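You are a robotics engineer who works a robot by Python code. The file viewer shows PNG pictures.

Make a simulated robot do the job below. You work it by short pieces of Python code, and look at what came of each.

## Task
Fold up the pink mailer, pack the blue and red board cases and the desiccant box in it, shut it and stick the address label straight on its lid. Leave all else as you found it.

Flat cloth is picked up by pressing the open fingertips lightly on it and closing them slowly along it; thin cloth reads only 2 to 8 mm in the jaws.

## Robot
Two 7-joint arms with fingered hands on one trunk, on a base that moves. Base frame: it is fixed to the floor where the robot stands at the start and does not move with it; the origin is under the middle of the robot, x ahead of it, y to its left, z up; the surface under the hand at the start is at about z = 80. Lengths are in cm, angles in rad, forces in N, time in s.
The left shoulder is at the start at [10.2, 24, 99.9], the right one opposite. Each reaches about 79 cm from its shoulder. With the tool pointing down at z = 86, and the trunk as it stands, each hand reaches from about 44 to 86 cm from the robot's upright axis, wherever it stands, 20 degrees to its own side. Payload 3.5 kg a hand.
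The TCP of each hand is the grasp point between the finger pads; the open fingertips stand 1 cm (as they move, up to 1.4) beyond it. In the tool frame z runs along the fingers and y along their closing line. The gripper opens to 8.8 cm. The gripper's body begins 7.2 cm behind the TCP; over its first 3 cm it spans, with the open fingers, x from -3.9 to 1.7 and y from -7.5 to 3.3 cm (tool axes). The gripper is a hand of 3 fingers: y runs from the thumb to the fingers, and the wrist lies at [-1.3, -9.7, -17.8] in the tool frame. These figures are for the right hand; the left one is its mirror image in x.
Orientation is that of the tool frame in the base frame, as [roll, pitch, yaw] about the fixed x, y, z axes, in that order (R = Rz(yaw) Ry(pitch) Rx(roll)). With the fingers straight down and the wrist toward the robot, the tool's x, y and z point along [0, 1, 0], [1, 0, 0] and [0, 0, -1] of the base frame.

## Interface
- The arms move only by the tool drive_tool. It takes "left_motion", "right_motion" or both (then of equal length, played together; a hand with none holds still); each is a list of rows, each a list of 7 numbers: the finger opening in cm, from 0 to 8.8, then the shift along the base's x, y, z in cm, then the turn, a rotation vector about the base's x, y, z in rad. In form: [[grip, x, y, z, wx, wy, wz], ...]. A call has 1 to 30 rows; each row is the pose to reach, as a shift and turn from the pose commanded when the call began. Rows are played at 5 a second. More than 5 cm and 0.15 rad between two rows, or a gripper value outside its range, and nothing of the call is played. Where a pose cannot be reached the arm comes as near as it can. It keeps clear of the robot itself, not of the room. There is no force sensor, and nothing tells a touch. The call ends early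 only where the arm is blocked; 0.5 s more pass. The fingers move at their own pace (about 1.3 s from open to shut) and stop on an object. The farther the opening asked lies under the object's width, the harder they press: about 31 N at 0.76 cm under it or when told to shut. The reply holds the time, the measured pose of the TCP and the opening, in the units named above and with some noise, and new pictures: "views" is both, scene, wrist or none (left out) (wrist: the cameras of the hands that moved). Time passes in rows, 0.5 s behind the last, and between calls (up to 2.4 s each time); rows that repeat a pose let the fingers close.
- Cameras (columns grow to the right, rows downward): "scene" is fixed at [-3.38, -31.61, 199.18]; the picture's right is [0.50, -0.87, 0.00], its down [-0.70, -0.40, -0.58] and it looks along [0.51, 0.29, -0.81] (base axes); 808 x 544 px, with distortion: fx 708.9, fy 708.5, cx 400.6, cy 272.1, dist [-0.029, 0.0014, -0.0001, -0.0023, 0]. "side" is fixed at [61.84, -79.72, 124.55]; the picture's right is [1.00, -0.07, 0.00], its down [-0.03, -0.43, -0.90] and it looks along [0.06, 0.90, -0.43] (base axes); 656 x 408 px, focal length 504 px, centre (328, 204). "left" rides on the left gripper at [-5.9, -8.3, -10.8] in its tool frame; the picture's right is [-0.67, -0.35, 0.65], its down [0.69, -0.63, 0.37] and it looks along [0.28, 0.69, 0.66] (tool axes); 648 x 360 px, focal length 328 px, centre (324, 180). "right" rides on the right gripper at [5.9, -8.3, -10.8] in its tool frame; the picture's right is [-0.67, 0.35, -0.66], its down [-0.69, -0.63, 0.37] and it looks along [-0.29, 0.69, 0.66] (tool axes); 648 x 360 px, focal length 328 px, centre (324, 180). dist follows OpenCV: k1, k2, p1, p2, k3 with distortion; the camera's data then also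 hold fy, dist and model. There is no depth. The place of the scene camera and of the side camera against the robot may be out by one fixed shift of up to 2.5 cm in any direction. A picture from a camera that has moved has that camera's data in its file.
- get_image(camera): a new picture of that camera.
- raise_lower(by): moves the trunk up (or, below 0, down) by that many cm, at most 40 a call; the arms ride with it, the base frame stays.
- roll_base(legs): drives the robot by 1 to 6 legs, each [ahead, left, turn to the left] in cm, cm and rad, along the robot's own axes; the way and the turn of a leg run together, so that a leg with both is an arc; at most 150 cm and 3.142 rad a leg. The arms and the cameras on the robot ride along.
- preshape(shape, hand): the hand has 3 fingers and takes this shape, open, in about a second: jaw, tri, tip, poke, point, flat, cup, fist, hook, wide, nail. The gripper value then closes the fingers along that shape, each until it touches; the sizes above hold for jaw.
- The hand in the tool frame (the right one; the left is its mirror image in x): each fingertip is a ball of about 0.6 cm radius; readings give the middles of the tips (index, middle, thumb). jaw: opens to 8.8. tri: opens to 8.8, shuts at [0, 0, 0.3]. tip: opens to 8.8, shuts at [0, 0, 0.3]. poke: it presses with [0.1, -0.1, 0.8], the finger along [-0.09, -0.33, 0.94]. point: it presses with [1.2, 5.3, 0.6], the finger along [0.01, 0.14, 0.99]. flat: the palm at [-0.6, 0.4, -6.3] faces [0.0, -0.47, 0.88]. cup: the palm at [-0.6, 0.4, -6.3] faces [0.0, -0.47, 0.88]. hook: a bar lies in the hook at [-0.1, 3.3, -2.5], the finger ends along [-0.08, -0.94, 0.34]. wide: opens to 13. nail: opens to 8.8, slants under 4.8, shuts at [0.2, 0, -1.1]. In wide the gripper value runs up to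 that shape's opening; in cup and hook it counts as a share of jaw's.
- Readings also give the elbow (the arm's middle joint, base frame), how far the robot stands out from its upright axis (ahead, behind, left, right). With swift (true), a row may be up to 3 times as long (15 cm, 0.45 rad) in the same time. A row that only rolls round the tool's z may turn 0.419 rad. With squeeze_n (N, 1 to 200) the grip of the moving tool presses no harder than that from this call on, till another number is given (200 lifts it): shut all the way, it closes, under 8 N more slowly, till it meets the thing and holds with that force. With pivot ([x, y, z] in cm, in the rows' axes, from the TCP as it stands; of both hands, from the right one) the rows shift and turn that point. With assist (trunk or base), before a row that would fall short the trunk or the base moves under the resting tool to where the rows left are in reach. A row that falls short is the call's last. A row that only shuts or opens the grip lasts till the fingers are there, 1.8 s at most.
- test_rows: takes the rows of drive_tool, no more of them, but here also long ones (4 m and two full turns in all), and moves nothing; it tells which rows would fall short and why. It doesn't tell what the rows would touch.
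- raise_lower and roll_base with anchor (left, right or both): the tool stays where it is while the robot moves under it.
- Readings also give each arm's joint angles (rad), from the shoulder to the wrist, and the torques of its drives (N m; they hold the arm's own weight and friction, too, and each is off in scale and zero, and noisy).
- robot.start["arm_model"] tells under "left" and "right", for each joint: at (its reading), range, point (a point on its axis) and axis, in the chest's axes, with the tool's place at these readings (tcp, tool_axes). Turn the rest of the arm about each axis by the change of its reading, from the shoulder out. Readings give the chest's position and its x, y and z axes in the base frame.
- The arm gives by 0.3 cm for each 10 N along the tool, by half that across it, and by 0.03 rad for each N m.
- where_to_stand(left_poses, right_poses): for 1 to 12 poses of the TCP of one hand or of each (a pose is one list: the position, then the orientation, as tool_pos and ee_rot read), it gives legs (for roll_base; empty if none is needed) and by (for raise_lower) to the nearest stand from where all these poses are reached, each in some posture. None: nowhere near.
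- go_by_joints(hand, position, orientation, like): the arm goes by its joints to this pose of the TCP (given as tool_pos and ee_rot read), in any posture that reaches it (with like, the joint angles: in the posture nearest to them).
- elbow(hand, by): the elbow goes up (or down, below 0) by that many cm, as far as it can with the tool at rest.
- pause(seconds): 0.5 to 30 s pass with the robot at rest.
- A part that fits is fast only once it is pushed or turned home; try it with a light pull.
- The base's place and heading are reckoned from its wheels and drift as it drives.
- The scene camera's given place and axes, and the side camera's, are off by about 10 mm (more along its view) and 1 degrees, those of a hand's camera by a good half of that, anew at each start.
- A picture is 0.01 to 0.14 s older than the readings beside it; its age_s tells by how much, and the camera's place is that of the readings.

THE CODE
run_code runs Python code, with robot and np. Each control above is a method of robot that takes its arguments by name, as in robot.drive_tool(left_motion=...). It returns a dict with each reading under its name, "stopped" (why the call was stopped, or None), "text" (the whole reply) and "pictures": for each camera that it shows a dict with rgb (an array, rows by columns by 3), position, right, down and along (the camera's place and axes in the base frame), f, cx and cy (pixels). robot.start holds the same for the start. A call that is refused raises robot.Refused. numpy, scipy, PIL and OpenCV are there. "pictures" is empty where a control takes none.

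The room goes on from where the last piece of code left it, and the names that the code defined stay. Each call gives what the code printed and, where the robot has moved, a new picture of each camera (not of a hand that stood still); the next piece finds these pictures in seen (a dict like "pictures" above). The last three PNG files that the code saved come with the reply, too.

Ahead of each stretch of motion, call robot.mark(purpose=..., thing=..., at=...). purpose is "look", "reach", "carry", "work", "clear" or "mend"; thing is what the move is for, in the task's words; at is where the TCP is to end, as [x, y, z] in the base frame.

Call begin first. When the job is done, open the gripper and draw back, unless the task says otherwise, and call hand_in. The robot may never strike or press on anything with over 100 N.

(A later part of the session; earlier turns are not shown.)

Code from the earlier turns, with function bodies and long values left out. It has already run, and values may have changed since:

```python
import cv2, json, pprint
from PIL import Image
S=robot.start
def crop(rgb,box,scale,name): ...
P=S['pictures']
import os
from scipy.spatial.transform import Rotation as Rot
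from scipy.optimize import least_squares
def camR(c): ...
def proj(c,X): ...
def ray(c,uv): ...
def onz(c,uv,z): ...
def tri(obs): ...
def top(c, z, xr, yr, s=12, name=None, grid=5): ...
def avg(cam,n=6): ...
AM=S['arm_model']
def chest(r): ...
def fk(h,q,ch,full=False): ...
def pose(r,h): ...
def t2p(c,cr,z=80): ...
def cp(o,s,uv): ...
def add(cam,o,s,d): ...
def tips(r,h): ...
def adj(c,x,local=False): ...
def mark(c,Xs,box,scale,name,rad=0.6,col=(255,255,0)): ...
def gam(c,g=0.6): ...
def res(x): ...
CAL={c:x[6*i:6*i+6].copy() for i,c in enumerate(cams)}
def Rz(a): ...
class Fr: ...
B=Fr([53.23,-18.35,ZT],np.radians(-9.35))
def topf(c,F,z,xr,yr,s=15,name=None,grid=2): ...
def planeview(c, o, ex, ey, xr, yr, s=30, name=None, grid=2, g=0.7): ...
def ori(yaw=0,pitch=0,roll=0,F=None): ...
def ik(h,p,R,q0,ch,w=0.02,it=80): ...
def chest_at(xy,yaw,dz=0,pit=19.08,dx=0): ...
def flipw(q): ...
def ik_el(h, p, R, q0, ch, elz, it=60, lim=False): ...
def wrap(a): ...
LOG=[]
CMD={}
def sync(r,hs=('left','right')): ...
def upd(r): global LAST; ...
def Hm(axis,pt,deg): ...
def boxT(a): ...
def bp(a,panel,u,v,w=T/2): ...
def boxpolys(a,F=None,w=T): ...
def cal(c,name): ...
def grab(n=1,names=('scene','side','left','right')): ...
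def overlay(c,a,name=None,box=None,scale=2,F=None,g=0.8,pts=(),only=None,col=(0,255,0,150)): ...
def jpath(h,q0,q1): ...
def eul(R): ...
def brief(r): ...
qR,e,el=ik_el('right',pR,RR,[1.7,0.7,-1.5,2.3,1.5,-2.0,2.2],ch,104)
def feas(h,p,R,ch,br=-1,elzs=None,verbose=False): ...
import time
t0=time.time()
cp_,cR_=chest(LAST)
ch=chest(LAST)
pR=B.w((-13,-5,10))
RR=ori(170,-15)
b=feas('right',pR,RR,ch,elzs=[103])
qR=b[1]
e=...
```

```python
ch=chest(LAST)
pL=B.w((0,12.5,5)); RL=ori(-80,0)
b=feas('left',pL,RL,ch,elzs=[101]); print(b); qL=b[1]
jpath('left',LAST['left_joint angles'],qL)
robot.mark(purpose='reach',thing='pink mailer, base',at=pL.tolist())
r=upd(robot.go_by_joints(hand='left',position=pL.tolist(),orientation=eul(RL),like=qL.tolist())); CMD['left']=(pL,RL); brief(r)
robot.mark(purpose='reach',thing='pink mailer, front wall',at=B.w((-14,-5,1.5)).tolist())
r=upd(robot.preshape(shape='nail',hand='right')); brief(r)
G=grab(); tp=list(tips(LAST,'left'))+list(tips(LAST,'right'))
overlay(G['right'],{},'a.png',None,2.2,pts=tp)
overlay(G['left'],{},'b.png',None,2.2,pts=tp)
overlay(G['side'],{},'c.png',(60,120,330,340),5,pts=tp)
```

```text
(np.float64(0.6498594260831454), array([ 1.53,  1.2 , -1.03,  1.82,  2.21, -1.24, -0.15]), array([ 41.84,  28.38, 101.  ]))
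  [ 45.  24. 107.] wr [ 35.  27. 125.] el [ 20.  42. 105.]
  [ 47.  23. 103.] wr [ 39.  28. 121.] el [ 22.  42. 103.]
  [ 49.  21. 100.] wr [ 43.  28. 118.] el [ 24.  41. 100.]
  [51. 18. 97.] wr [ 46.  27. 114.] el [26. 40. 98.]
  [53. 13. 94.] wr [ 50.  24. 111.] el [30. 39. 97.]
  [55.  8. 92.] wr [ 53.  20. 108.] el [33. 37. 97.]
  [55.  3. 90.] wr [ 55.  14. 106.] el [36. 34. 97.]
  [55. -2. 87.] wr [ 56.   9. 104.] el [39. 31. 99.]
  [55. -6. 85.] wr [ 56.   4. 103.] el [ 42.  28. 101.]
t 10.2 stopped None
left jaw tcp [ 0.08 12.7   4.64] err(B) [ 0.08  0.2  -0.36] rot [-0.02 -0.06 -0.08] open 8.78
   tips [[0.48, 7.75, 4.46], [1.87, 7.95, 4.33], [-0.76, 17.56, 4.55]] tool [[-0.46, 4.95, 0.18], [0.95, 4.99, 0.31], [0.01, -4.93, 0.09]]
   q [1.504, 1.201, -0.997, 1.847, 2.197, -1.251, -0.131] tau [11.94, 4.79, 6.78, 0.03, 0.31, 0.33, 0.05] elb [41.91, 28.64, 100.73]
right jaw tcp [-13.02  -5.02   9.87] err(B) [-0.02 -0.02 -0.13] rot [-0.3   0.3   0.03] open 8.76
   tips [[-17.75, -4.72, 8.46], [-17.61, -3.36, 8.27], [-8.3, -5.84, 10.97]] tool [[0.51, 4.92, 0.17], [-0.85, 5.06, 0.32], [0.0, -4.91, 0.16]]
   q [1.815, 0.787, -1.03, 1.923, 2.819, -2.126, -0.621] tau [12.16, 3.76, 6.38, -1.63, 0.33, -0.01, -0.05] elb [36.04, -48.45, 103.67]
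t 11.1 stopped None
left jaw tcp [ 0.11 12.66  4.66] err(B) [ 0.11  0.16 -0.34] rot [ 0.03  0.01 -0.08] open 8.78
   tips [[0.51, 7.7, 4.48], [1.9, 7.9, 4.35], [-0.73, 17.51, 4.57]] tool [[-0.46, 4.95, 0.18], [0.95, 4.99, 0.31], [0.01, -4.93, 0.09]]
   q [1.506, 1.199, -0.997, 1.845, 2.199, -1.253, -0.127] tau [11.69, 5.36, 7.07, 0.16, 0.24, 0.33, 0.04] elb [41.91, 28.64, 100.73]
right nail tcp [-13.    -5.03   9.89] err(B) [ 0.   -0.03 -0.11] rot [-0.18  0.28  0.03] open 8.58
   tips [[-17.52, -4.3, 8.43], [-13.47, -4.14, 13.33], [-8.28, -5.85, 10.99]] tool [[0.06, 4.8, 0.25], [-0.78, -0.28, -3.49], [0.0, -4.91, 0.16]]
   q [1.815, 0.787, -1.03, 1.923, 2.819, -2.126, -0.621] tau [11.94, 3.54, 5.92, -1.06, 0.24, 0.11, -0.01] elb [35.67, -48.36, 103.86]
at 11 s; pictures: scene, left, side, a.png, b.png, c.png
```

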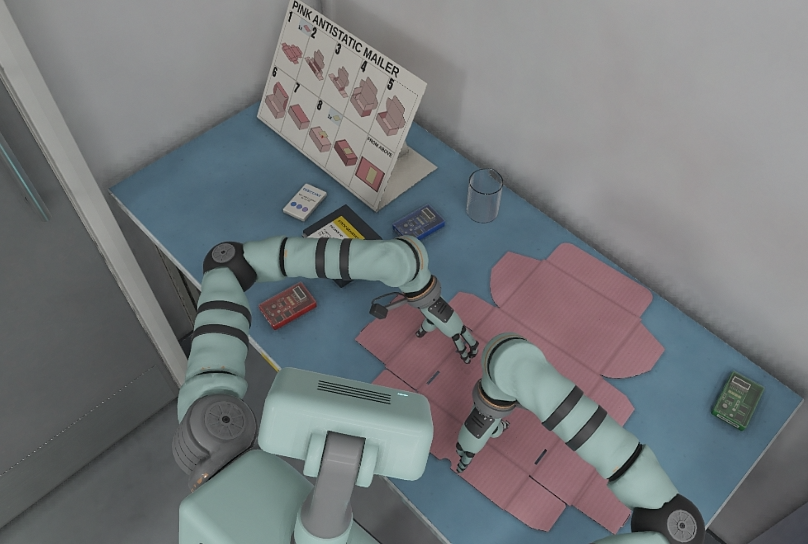

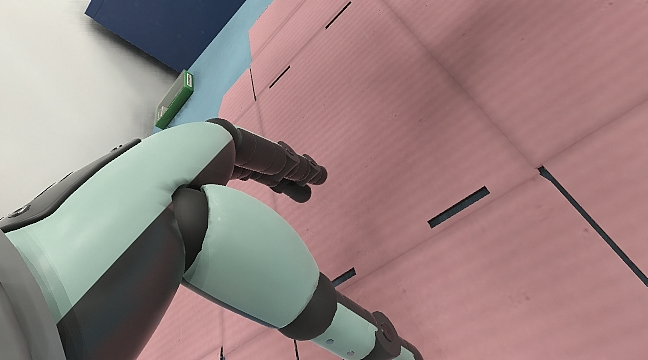

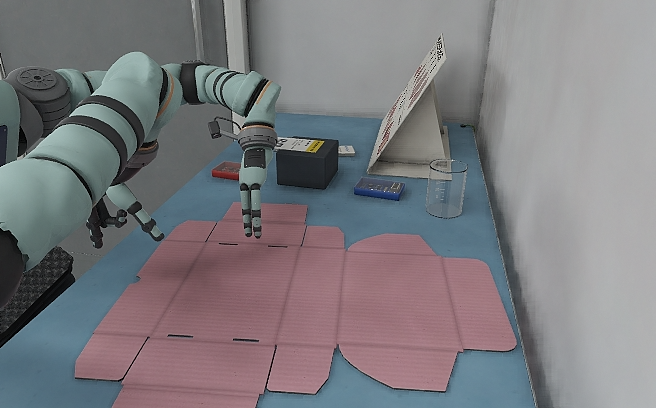

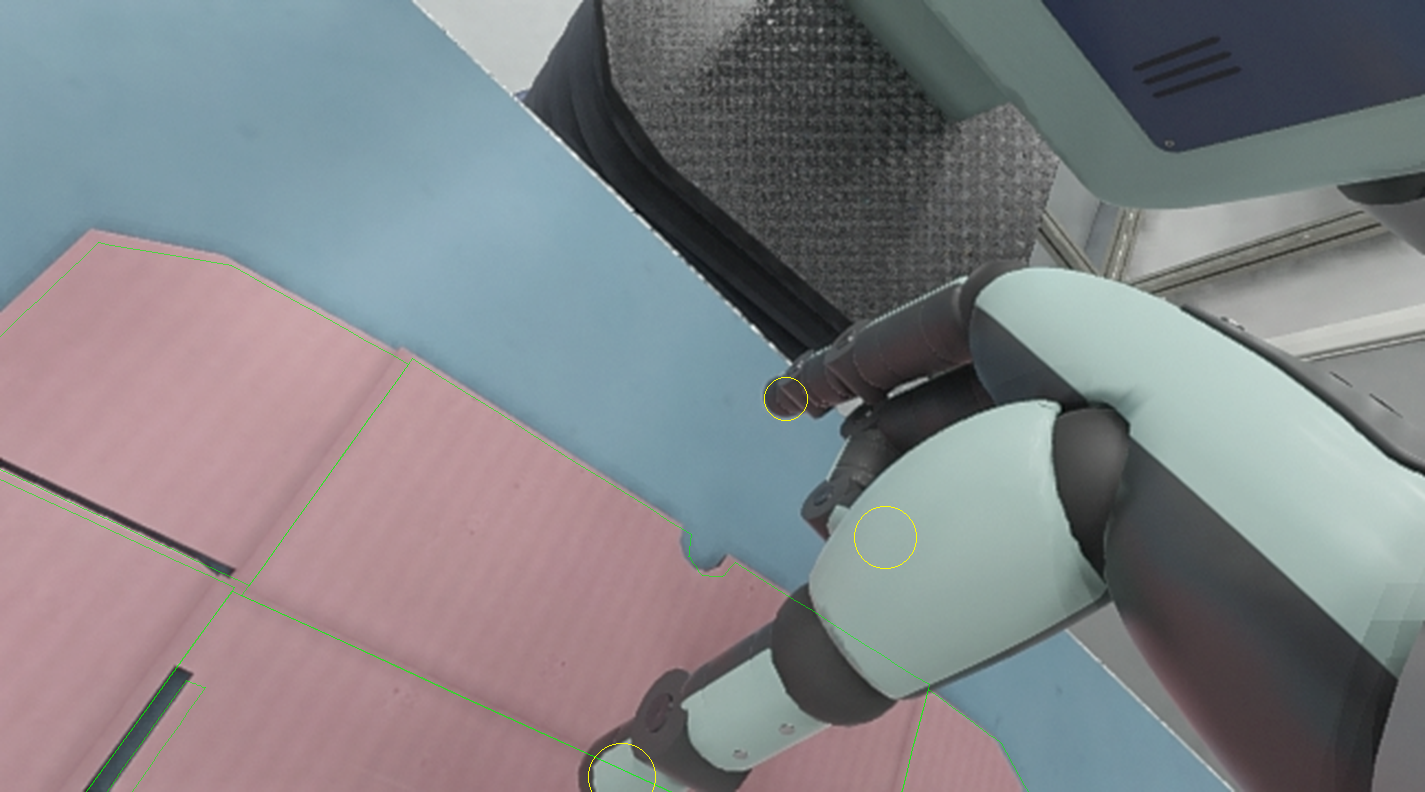

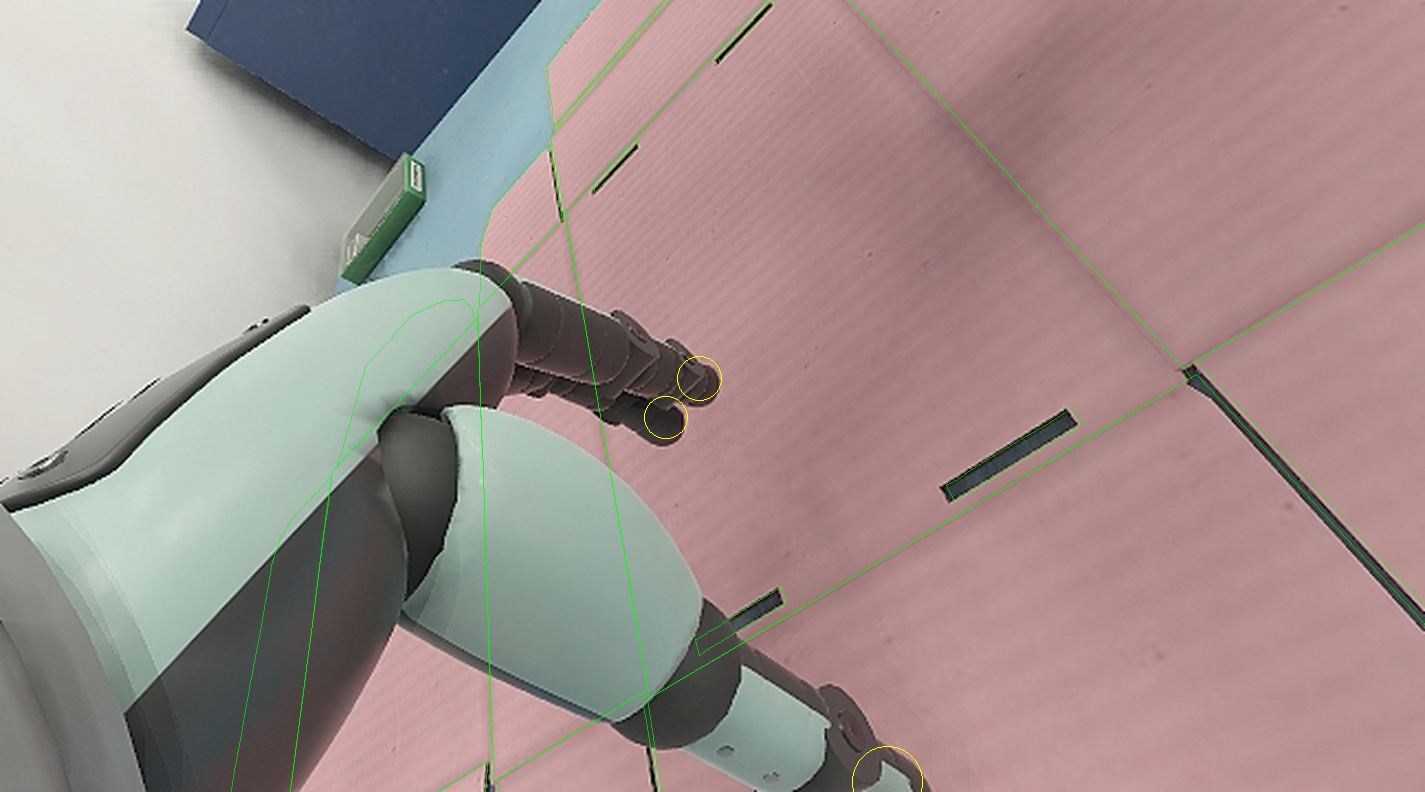

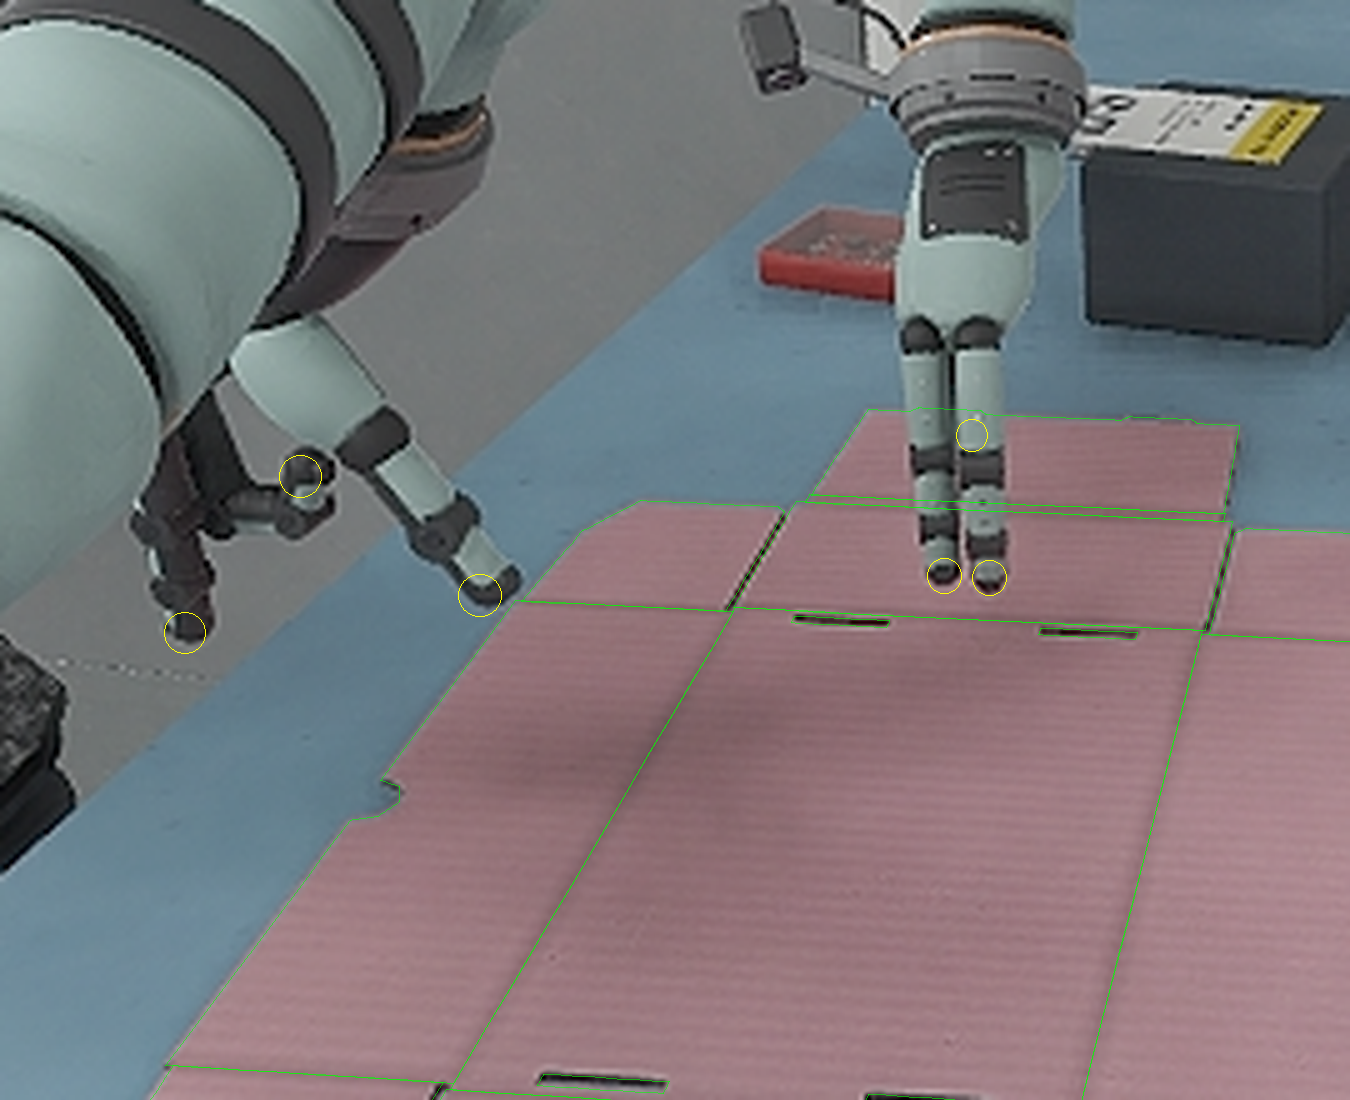

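```python
from scipy.spatial.transform import Slerp
GR={'left':8.8,'right':8.8}
def lin(h,keys,start=None):
    """keys: (n,p,R,g) ; None keeps; n None -> from distance"""
    p0,R0,g0=start or (CMD[h][0],CMD[h][1],GR[h]); out=[]
    for n,p,R,g in keys:
        p=p0 if p is None else np.array(p,float); R=R0 if R is None else R; g=g0 if g is None else g
        rv=Rot.from_matrix(R@R0.T).as_rotvec()
        nmin=int(np.ceil(max(np.linalg.norm(p-p0)/4.5,np.linalg.norm(rv)/0.14,1e-9)))
        n=max(n or 1,nmin)
        for i in range(1,n+1):
            t=i/n; out.append((p0+(p-p0)*t,Rot.from_rotvec(rv*t).as_matrix()@R0,g0+(g-g0)*t))
        p0,R0,g0=p,R,g
    return out
def torows(h,L):
    p0,R0=CMD[h]
    return [[float(np.clip(g,0,13))]+(p-p0).tolist()+Rot.from_matrix(R@R0.T).as_rotvec().tolist() for p,R,g in L]
def test(left=None,right=None):
    D={h:L for h,L in(('left',left),('right',right)) if L}
    n=max(len(L) for L in D.values()); D={h:L+[L[-1]]*(n-len(L)) for h,L in D.items()}
    idx=np.unique(np.linspace(0,n-1,min(n,30)).round().astype(int))
    r=robot.test_rows(**{h+'_motion':torows(h,[L[i] for i in idx]) for h,L in D.items()}); print(r['text']); return r
def run(left=None,right=None,show=True,**kw):
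    D={h:L for h,L in(('left',left),('right',right)) if L}
    n=max(len(L) for L in D.values()); D={h:L+[L[-1]]*(n-len(L)) for h,L in D.items()}
    for i in range(0,n,30):
        r=upd(robot.drive_tool(**{h+'_motion':torows(h,L[i:i+30]) for h,L in D.items()},**kw))
        for h,L in D.items():
            p,R,g=L[min(i+30,n)-1]; CMD[h]=(p,R); GR[h]=g
        extra=[l for l in r['text'].split('\n') if not l.startswith(('left_','right_','time_s','trunk','robot x','stands','chest'))]
        if extra: print('NOTE',extra)
        if r['stopped']:
            print('STOPPED',r['stopped']); break
    if show: brief(r)
    return r
robot.mark(purpose='reach',thing='pink mailer, front wall',at=B.w((-14.5,-5,2.5)).tolist())
Lp=lin('left',[(5,B.w((0,12.5,1.9)),None,None)])
Rp=lin('right',[(5,B.w((-14.3,-5,2.8)),ori(175,-12),4.5)])
test(Lp,Rp)
r=run(Lp,Rp)
G=grab(); tp=list(tips(LAST,'left'))+list(tips(LAST,'right'))
overlay(G['right'],{},'a.png',(200,100,480,360),5,pts=tp,g=0.6)
overlay(G['left'],{},'b.png',None,2.2,pts=tp)
overlay(G['side'],{},'c.png',(70,200,200,330),9,pts=tp,g=0.6)
```

```text
every row is in reach
left fingertips at the last pose, as now bent (base frame): [[54.8, -10.9, 81.8], [56.2, -11.0, 81.7], [55.2, -1.0, 81.9]]
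right fingertips at the last pose, as now bent (base frame): [[33.8, -19.8, 81.7], [38.1, -20.1, 86.4], [43.1, -22.2, 83.8]]
NOTE ["left joints allow a turn about the tool's z of: [1.222, -2.094]", "right joints allow a turn about the tool's z of: [1.745, -2.967]"]
t 13.2 stopped None
left jaw tcp [ 0.09 12.42  1.98] err(B) [ 0.09 -0.08  0.08] rot [ 0.03  0.01 -0.08] open 8.78
   tips [[0.49, 7.47, 1.8], [1.89, 7.67, 1.67], [-0.75, 17.28, 1.89]] tool [[-0.46, 4.95, 0.18], [0.95, 4.99, 0.31], [0.01, -4.93, 0.09]]
   q [1.447, 1.178, -1.005, 1.847, 2.133, -1.204, -0.155] tau [11.69, 5.8, 6.98, 0.3, 0.25, 0.32, 0.01] elb [41.56, 28.6, 99.16]
right nail tcp [-14.23  -4.98   2.93] err(B) [0.07 0.02 0.13] rot [ 0.07  0.16 -0.04] open 4.32
   tips [[-17.11, -4.71, 3.42], [-14.7, -4.06, 6.8], [-11.64, -5.29, 4.57]] tool [[-0.01, 2.73, -1.07], [-0.88, -0.26, -3.9], [0.08, -2.89, -1.07]]
   q [1.635, 0.733, -1.054, 1.969, 2.665, -2.1, -0.716] tau [11.81, 4.18, 6.47, -0.31, 0.25, 0.12, -0.01] elb [35.79, -48.48, 98.02]
at 13 s; pictures: scene, right, left, side, a.png, b.png, c.png
```

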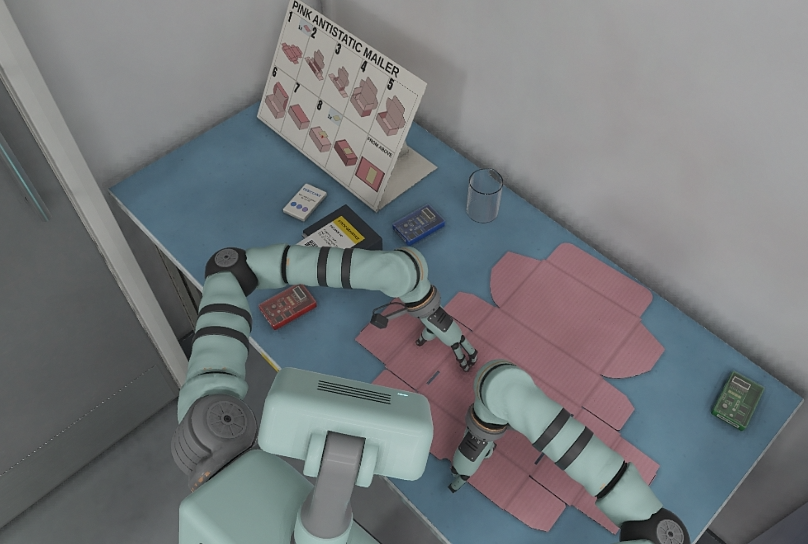

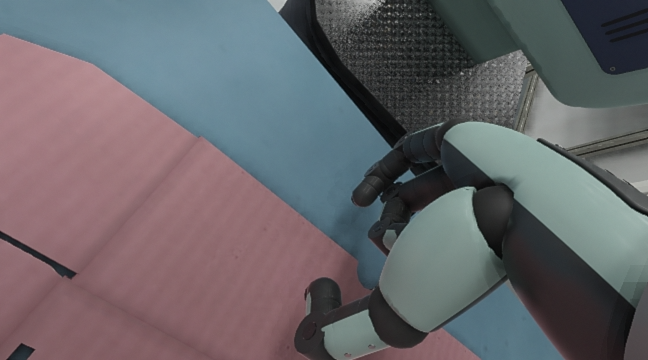

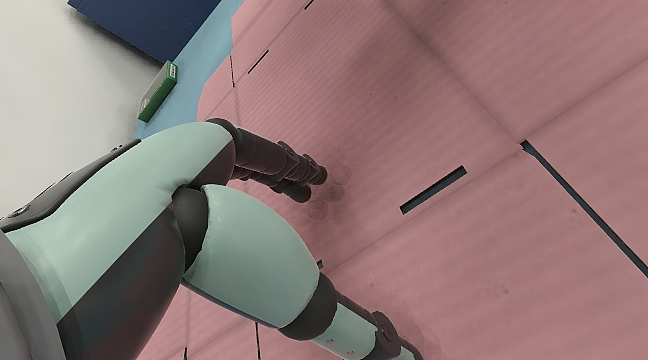

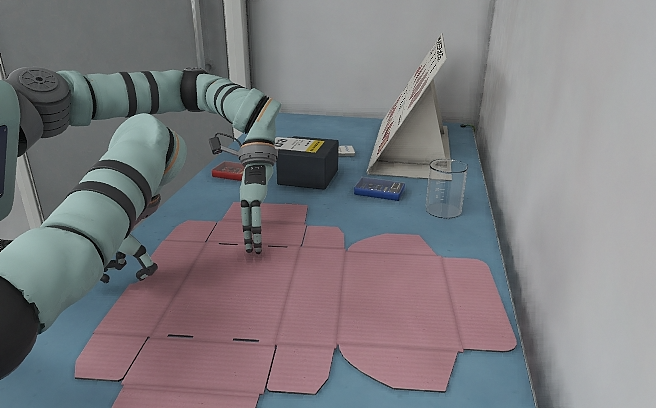

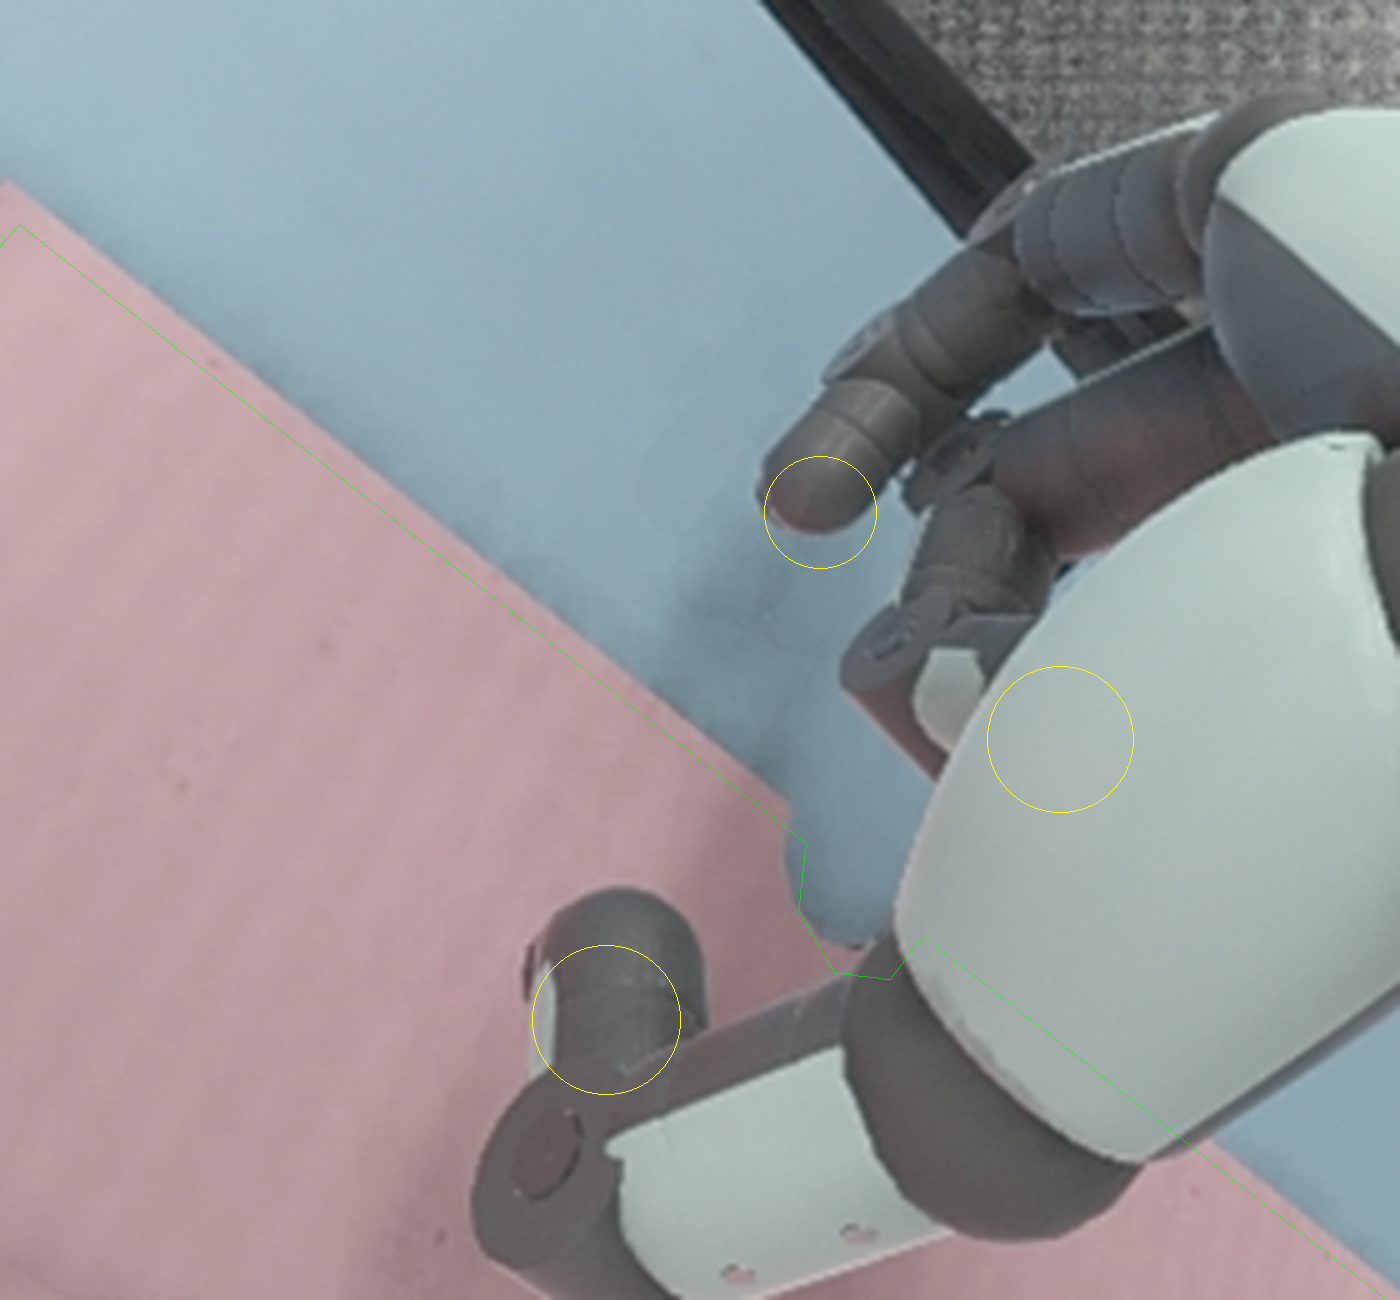

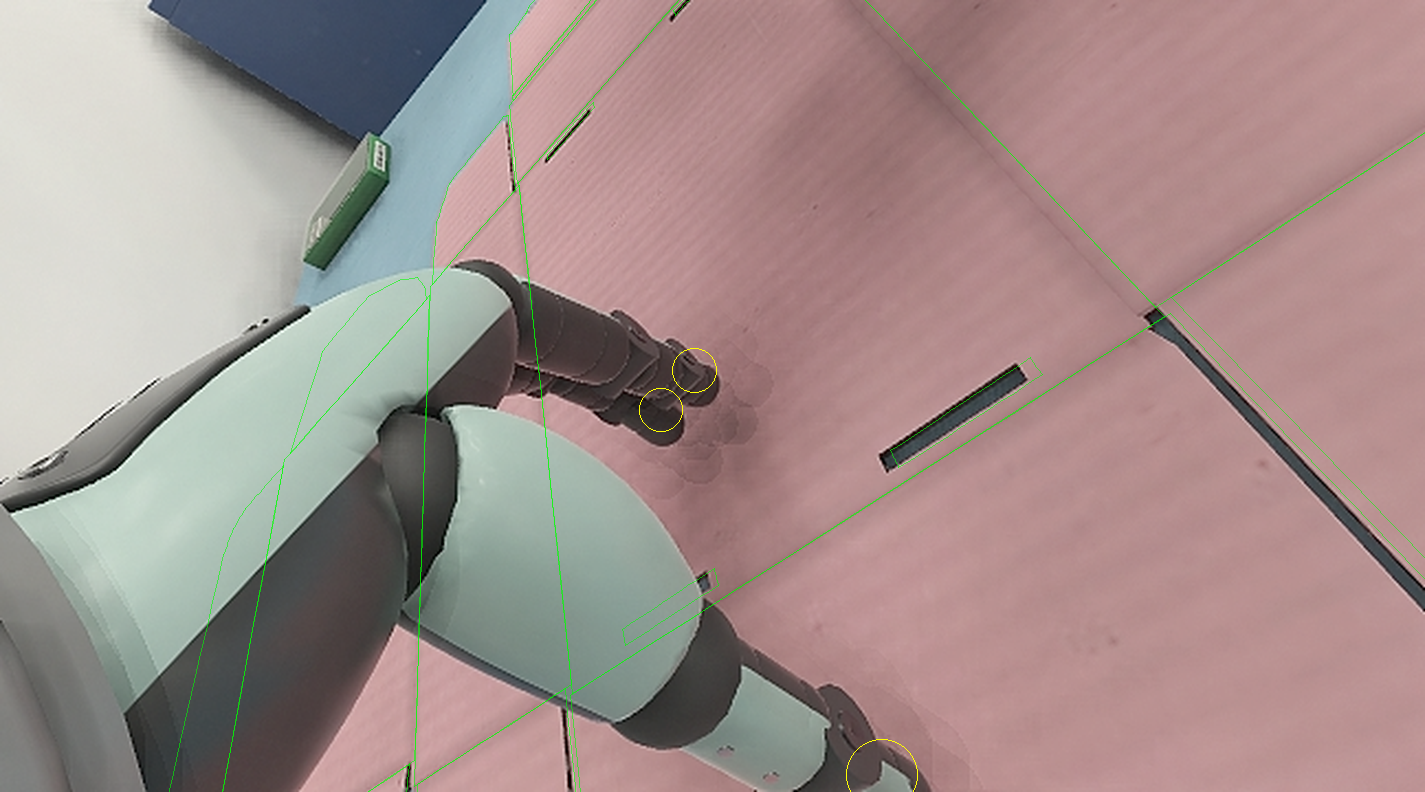

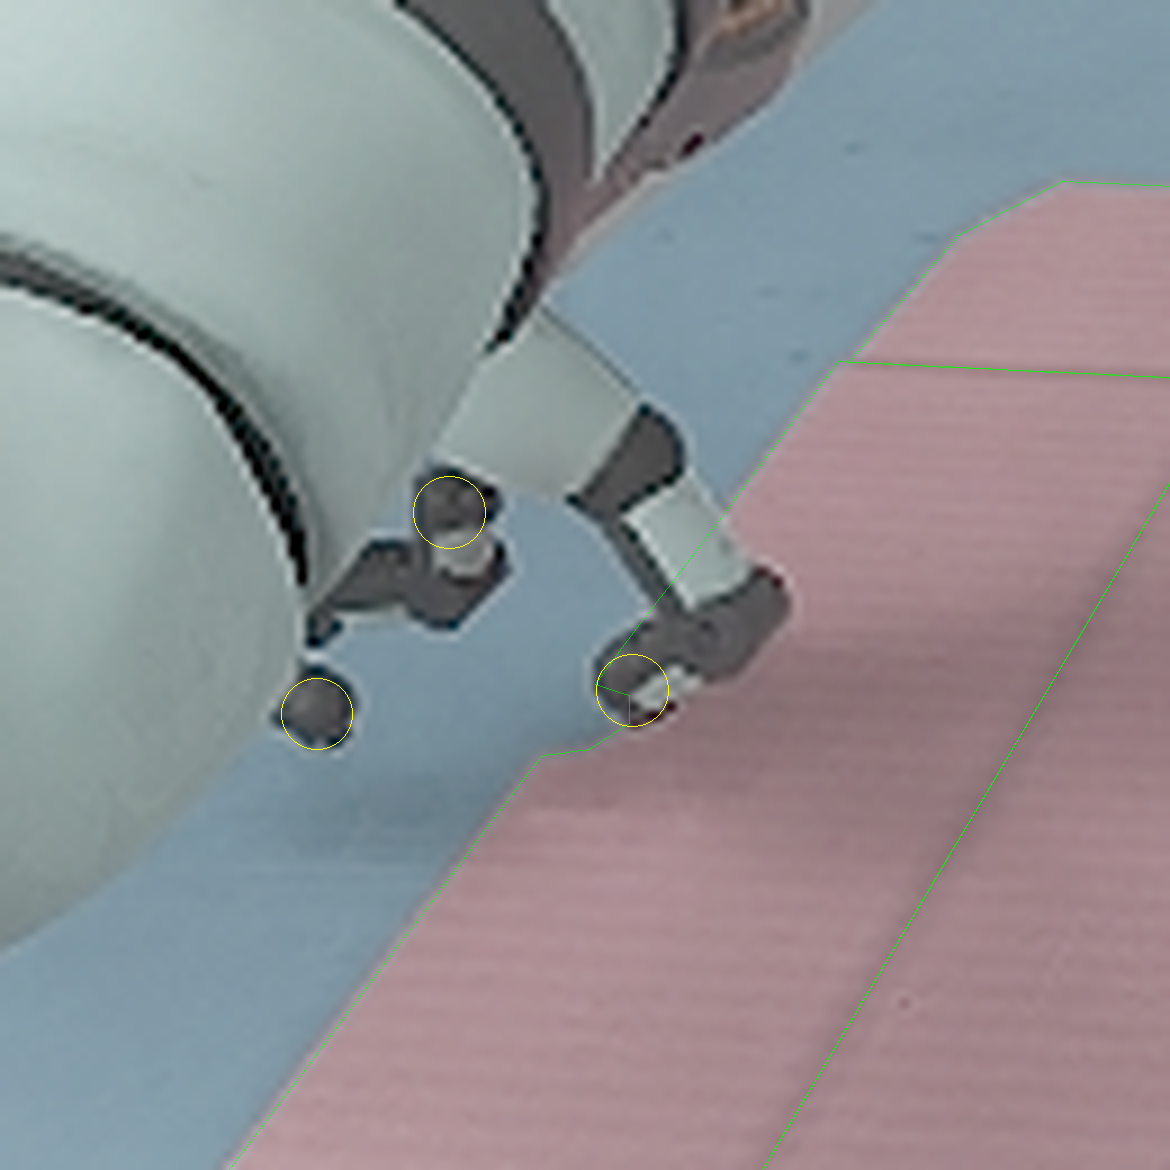

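```python
print(sorted(os.listdir('pics')))
L=[robot.get_image(camera='right')['pictures']['right'] for _ in range(5)]
print([l['position'] for l in L],[l['along'] for l in L],[float(np.abs(l['rgb'].astype(int)-L[0]['rgb']).mean()) for l in L])
crop(gam(G['side'],0.6)['rgb'],(95,255,165,290),18,'a.png')
crop(gam(G['right'],0.5)['rgb'],(290,150,420,340),7,'b.png')
```

```text
['000_left.json', '000_left.png', '000_right.json', '000_right.png', '000_scene.json', '000_scene.png', '000_side.json', '000_side.png', '001_left.json', '001_left.png', '001_right.json', '001_right.png', '001_scene.json', '001_scene.png', '001_side.json', '001_side.png', '002_scene.json', '002_scene.png', '003_scene.json', '003_scene.png', '004_scene.json', '004_scene.png', '005_scene.json', '005_scene.png', '006_scene.json', '006_scene.png', '007_scene.json', '007_scene.png', '008_side.json', '008_side.png', '009_side.json', '009_side.png', '010_side.json', '010_side.png', '011_side.json', '011_side.png', '012_side.json', '012_side.png', '013_side.json', '013_side.png', '014_left.json', '014_left.png', '015_left.json', '015_left.png', '016_left.json', '016_left.png', '017_left.json', '017_left.png', '018_left.json', '018_left.png', '019_left.json', '019_left.png', '020_right.json', '020_right.png', '021_right.json', '021_right.png', '022_right.json', '022_right.png', '023_right.json', '023_right.png', '024_right.json', '024_right.png', '025_right.json', '025_right.png', '026_scene.json', '026_scene.png', '027_left.json', '027_left.png', '027_right.json', '027_right.png', '027_scene.json', '027_scene.png', '027_side.json', '027_side.png', '028_scene.json', '028_scene.png', '029_side.json', '029_side.png', '030_left.json', '030_left.png', '031_right.json', '031_right.png', '033_left.json', '033_left.png',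 '033_right.json', '033_right.png', '033_scene.json', '033_scene.png', '033_side.json', '033_side.png', '036_scene.json', '036_scene.png', '037_side.json', '037_side.png', '038_left.json', '038_left.png', '039_right.json', '039_right.png', '040_left.json', '040_left.png', '040_right.json', '040_right.png', '040_scene.json', '040_scene.png', '040_side.json', '040_side.png', '043_scene.json', '043_scene.png', '044_side.json', '044_side.png', '045_left.json', '045_left.png', '046_right.json', '046_right.png', '047_left.json', '047_left.png', '047_right.json', '047_right.png', '047_scene.json', '047_scene.png', '047_side.json', '047_side.png']
[array([ 42.43, -28.1 ,  95.27]), array([ 42.43, -28.1 ,  95.27]), array([ 42.43, -28.1 ,  95.27]), array([ 42.43, -28.1 ,  95.27]), array([ 42.43, -28.1 ,  95.27])] [array([-0.46,  0.41, -0.79]), array([-0.46,  0.41, -0.79]), array([-0.46,  0.41, -0.79]), array([-0.46,  0.41, -0.79]), array([-0.46,  0.41, -0.79])] [0.0, 11.190873628257888, 4.926348879743942, 15.262354252400549, 13.066189414723365]
at 13 s; pictures: a.png, b.png
```

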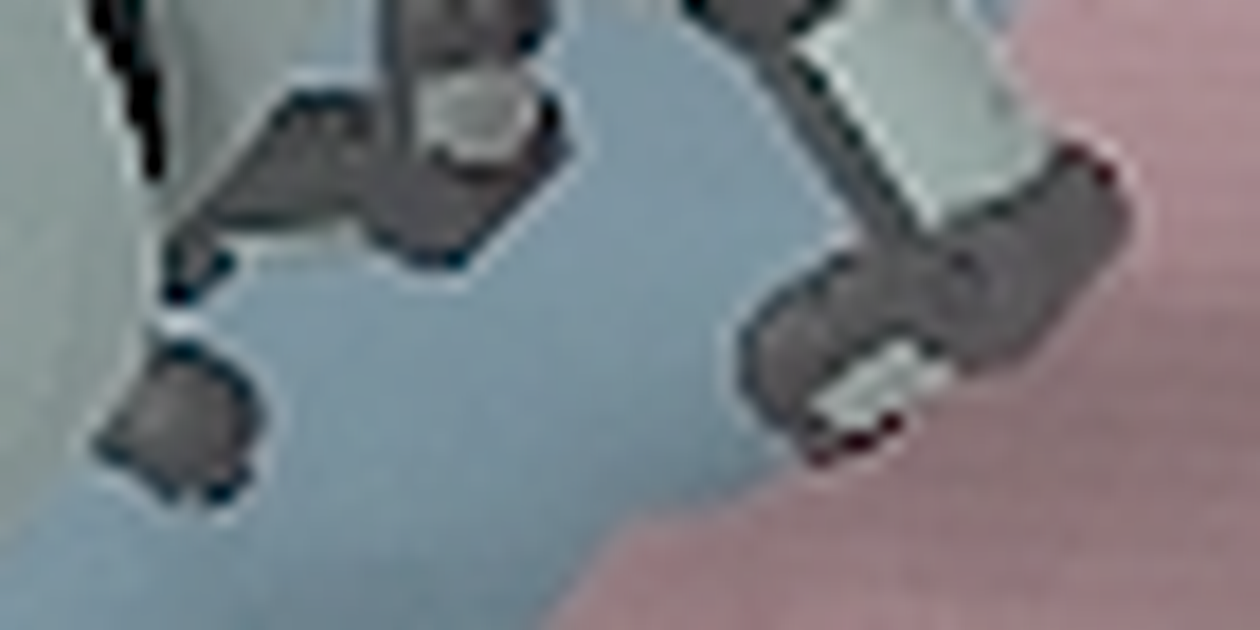

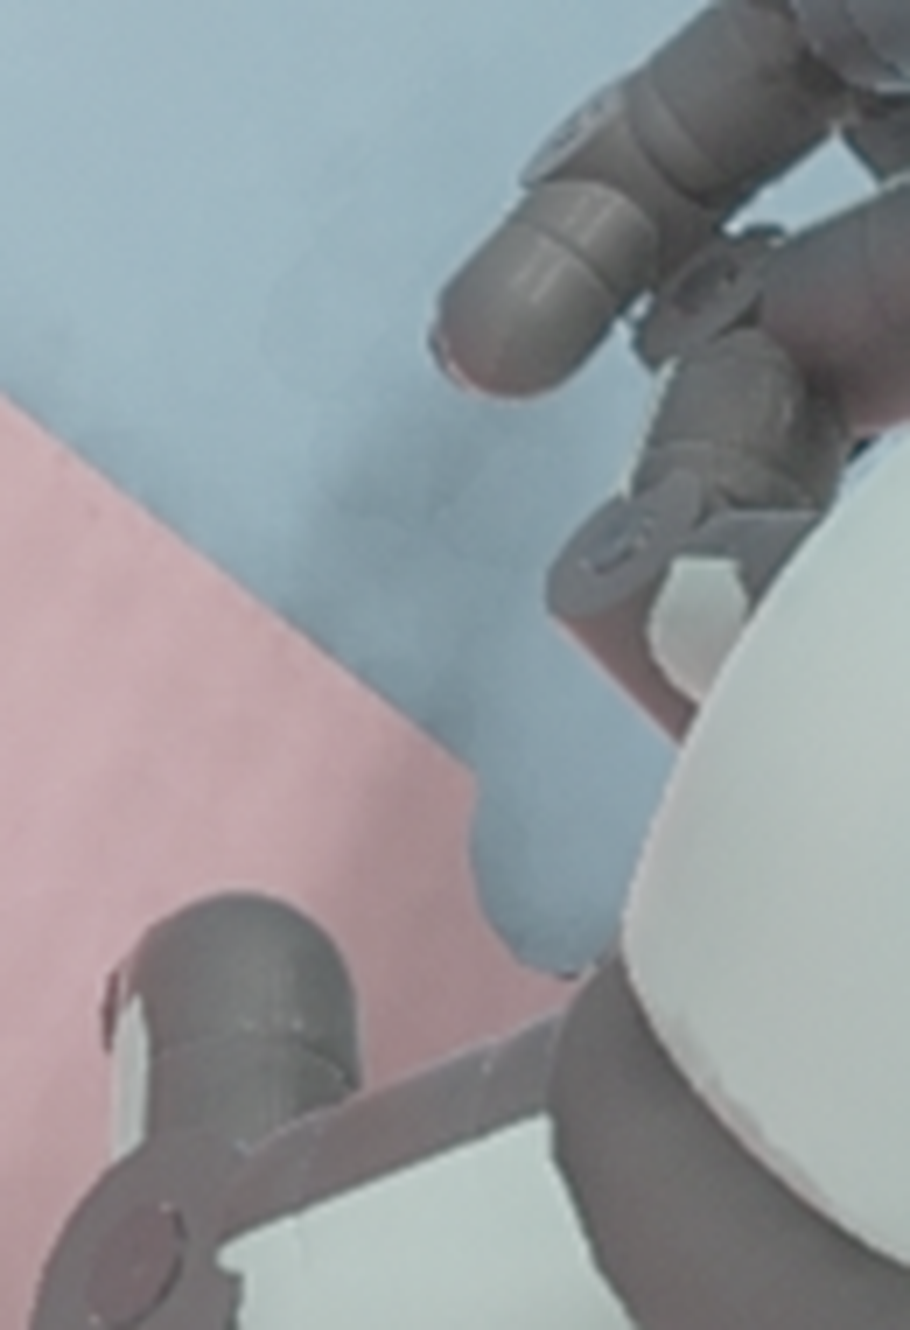

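```python
def loadpic(n):
    j=json.load(open('pics/%s.json'%n)); c={k:(np.array(v) if isinstance(v,list) else v) for k,v in j.items()}
    c['rgb']=np.array(Image.open('pics/%s.png'%n).convert('RGB')); return c
print({k:v for k,v in loadpic('046_right').items() if k!='rgb'}); print({k:v for k,v in loadpic('047_right').items() if k!='rgb'})
p,R=pose(LAST,'right'); c=loadpic('046_right'); print((c['position']-p)@R, camR(c)@R)
p,R=pose(S,'right'); c=P['right']; print((c['position']-p)@R, (camR(c)@R).round(4).tolist())
p,R=pose(S,'left'); c=P['left']; print((c['position']-p)@R, (camR(c)@R).round(4).tolist())
print({k:v for k,v in seen['right'].items() if k!='rgb'})
```

```text
{'position': array([ 42.43, -28.1 ,  95.27]), 'right': array([-0.3 ,  0.77,  0.57]), 'down': array([ 0.84,  0.49, -0.23]), 'along': array([-0.46,  0.41, -0.79]), 'f': 327.8, 'cx': 324.0, 'cy': 180.0, 'age_s': 0.016}
{'position': array([ 42.43, -28.1 ,  95.27]), 'right': array([-0.3 ,  0.77,  0.57]), 'down': array([ 0.84,  0.49, -0.23]), 'along': array([-0.46,  0.41, -0.79]), 'f': 327.8, 'cx': 324.0, 'cy': 180.0, 'age_s': 0.016}
[  5.91  -8.09 -10.82] [[-0.67  0.35 -0.65]
 [-0.69 -0.63  0.37]
 [-0.28  0.69  0.66]]
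[  5.88  -8.36 -10.85] [[-0.6685, 0.3495, -0.6565], [-0.6866, -0.6293, 0.3641], [-0.286, 0.6941, 0.6606]]
[ -5.9   -8.13 -10.96] [[-0.6689, -0.3496, 0.656], [0.6869, -0.628, 0.3659], [0.284, 0.6953, 0.6601]]
{'position': array([ 42.43, -28.1 ,  95.27]), 'right': array([-0.3 ,  0.77,  0.57]), 'down': array([ 0.84,  0.49, -0.23]), 'along': array([-0.46,  0.41, -0.79]), 'f': 327.8, 'cx': 324.0, 'cy': 180.0, 'age_s': 0.016}
at 13 s; pictures: none, as the robot has not moved
```

```python
from scipy.ndimage import map_coordinates
def orth(M): U,_,V=np.linalg.svd(M); return U@V
MOUNT={'right':(np.array([5.9,-8.26,-10.84]),orth(np.array([[-0.6687,0.3495,-0.6562],[-0.6868,-0.6287,0.365],[-0.285,0.6947,0.6604]])))}
MOUNT['left']=(MOUNT['right'][0]*[-1,1,1],orth(np.array([[-0.6687,-0.3495,0.6562],[0.6868,-0.6287,0.365],[0.285,0.6947,0.6604]])))
def handcam(h,p,R,c):
    d=dict(c); d['position']=p+R@MOUNT[h][0]; d['right'],d['down'],d['along']=MOUNT[h][1]@R.T; return d
def pinkness(rgb):
    f=np.asarray(rgb,float); return (f[...,0]-f[...,1])/(f.sum(-1)/3+30)
FREE={'F':[2,3,4,5,6,7],'flap':[1,2,3,4,5,6,7],'base':[],'K':[],'lid':[]}
for n in 'LR':
    FREE['F'+n]=[2,3,4]; FREE['K'+n]=[2,3,4]; FREE[n]=[]; FREE[n+'1']=[]; FREE[n+'2']=[1,2,6,10,11]; FREE['W'+n]=[4,5]
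def edge_obs(c,F,a={},rng=7,only=None):
    pk=cv2.GaussianBlur(pinkness(c['rgb']).astype(np.float32),(0,0),0.6); f=c['rgb'].astype(float); bl=((f[...,2]-f[...,0])/(f.sum(-1)/3+30)).astype(np.float32)
    H_,W_=pk.shape; out=[]; PL=boxpolys(a,F)
    for k,ids in FREE.items():
        if only and k not in only: continue
        pl=PL[k]; cen=pl.mean(0)
        for i in ids:
            p0,p1=pl[i],pl[(i+1)%len(pl)]; Ln=np.linalg.norm(p1-p0)
            if Ln<1.5: continue
            for t in np.arange(0.5,Ln-0.3,1.0)/Ln:
                X=p0+(p1-p0)*t
                if (X-c['position'])@c['along']<3: continue
                uv=proj(c,X); d=proj(c,X+(p1-p0)*0.01)-uv; d/=np.linalg.norm(d); nrm=np.array([d[1],-d[0]])
                if nrm@(proj(c,X+(cen-X)*0.02)-uv)>0: nrm=-nrm
                if not(rng+3<uv[0]<W_-rng-3 and rng+3<uv[1]<H_-rng-3): continue
                s=np.arange(-rng-2,rng+2.01,0.25); q=uv+s[:,None]*nrm-0.5
                v=map_coordinates(pk,[q[:,1],q[:,0]],order=1); b=map_coordinates(bl,[q[:,1],q[:,0]],order=1)
                if v[:6].min()<0.13 or b[-6:].min()<0.12: continue
                th=(v[:6].mean()+max(v[-6:].mean(),-0.1))/2; j=np.argmax(v<th)
                if j==0: continue
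                so=s[j-1]+0.25*(v[j-1]-th)/(v[j-1]-v[j])
                out.append((F.l(X),uv+so*nrm,nrm))
    return out
views=[]
for n,lg in(('027',0),('033',1),('040',3),('047',4)):
    for h in('left','right'):
        c=loadpic(n+'_'+h); p,R=pose(LOG[lg],h); c2=handcam(h,p,R,c)
        print(n,h,c2['position']-c['position'])
        c2['position']=(c2['position']+c['position'])/2
        views.append((h,c2))
TIPOBS=[('right',(0.51,4.92,0.17),(352,173.2)),('right',(-0.85,5.06,0.32),(368,189.6)),('right',(0,-4.91,0.16),(281.6,352)),('left',(-0.46,4.95,0.18),(317.2,175)),('left',(0.95,4.99,0.31),(301,192.8)),
('right',(-0.01,2.73,-1.07),(290+510/7,150+322/7)),('right',(0.08,-2.89,-1.07),(290+240/7,150+1003/7))]
xc=np.r_[CAL['left'],CAL['right'],0,0,0,0,np.zeros(3*len(views))]
for it,rng in enumerate((9,5)):
    def cam_i(x,i):
        h,c=views[i]; d=adj(c,x[:6] if h=='left' else x[6:12]); d['position']=d['position']+x[16+3*i:19+3*i]; return d
    def Fb(x): return Fr(B.o+x[12:15],B.yaw+x[15])
    EO=[edge_obs(cam_i(xc,i),Fb(xc),rng=rng) for i in range(len(views))]; print([len(e) for e in EO])
    def res(x):
        out=[]; F=Fb(x)
        for i,E in enumerate(EO):
            if E: out+=list(((proj(cam_i(x,i),F.w([e[0] for e in E]))-[e[1] for e in E])*[e[2] for e in E]).sum(1)/1.0)
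        for h,X,uv in TIPOBS:
            c=adj(handcam(h,np.zeros(3),np.eye(3),views[0][1]),x[:6] if h=='left' else x[6:12]); out+=list((proj(c,np.array(X))-uv)/1.0)
        for k in(0,6): out+=list(x[k:k+3]/0.5)+list(x[k+3:k+6]/0.01)
        out+=list(x[12:15]/[0.5,0.5,0.2])+[x[15]/0.01]+list(x[16:]/0.07)
        return np.array(out)
    sol=least_squares(res,xc,loss='soft_l1'); xc=sol.x
    print(xc[:12].reshape(2,6)*[1,1,1,57.3,57.3,57.3],xc[12:15],xc[15]*57.3,np.sqrt(np.mean(sol.fun**2))); print(xc[16:].reshape(-1,3))
```

```text
027 left [0.02 0.05 0.18]
027 right [ 0.3  -0.01  0.02]
033 left [-0.1   0.03  0.12]
033 right [-0.05  0.03 -0.04]
040 left [-0.13  0.03 -0.2 ]
040 right [-0.06  0.04 -0.03]
047 left [-0.22 -0.05  0.08]
047 right [ 0.16 -0.03  0.06]
[31, 53, 29, 30, 18, 30, 19, 21]
[[-0.55 -0.24 -0.08 -0.2   0.14 -0.27]
 [-0.44 -0.14 -0.48 -0.07  0.65 -0.14]] [-0.08 -0.24  0.03] -0.04971599050614465 0.40446006536419693
[[ 0.02  0.03 -0.03]
 [ 0.02  0.04 -0.02]
 [-0.   -0.07  0.01]
 [ 0.02  0.02  0.01]
 [-0.03 -0.02  0.05]
 [ 0.01  0.03  0.01]
 [-0.07 -0.   -0.02]
 [ 0.01 -0.05  0.  ]]
[37, 59, 35, 30, 17, 30, 19, 22]
[[-0.56 -0.23 -0.06 -0.22  0.1  -0.27]
 [-0.44 -0.17 -0.49  0.    0.64 -0.13]] [-0.09 -0.26  0.01] -0.06663792031958272 0.3873266428616954
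[[ 0.01  0.04 -0.03]
 [ 0.03  0.04 -0.04]
 [-0.   -0.07  0.01]
 [ 0.02  0.02  0.02]
 [-0.03 -0.02  0.04]
 [ 0.01  0.03  0.02]
 [-0.08 -0.01 -0.02]
 [ 0.01 -0.04 -0.  ]]
at 13 s; pictures: none, as the robot has not moved
```

```python
CAL['left']=xc[:6].copy(); CAL['right']=xc[6:12].copy()
Bn=Fr(B.o+xc[12:15],B.yaw+xc[15]); Rd=Rz(xc[15]); DR=(Rd,Bn.o-Rd@B.o); B=Bn; ZT=B.o[2]
def grab(names=('scene','side','left','right')):
    out={}
    for k in names:
        c=robot.get_image(camera=k)['pictures'][k]
        if k in MOUNT:
            c2=handcam(k,*pose(LAST,k),c); c2['position']=(c2['position']+c['position'])/2; c=c2
        out[k]=cal(c,k)
    return out
G=grab()
p,R=pose(LAST,'right')
ct=adj(handcam('right',np.zeros(3),np.eye(3),G['right']),CAL['right'])
planeview(ct,[0,0,0],[0,1,0],[0,0,-1],(-6,7),(-1,9),90,'a.png',1,0.55)
planeview(G['side'],p,R[:,1],-R[:,2],(-6,7),(-1,9),90,'b.png',1,0.55)
```

```text
at 13 s; pictures: a.png, b.png
```

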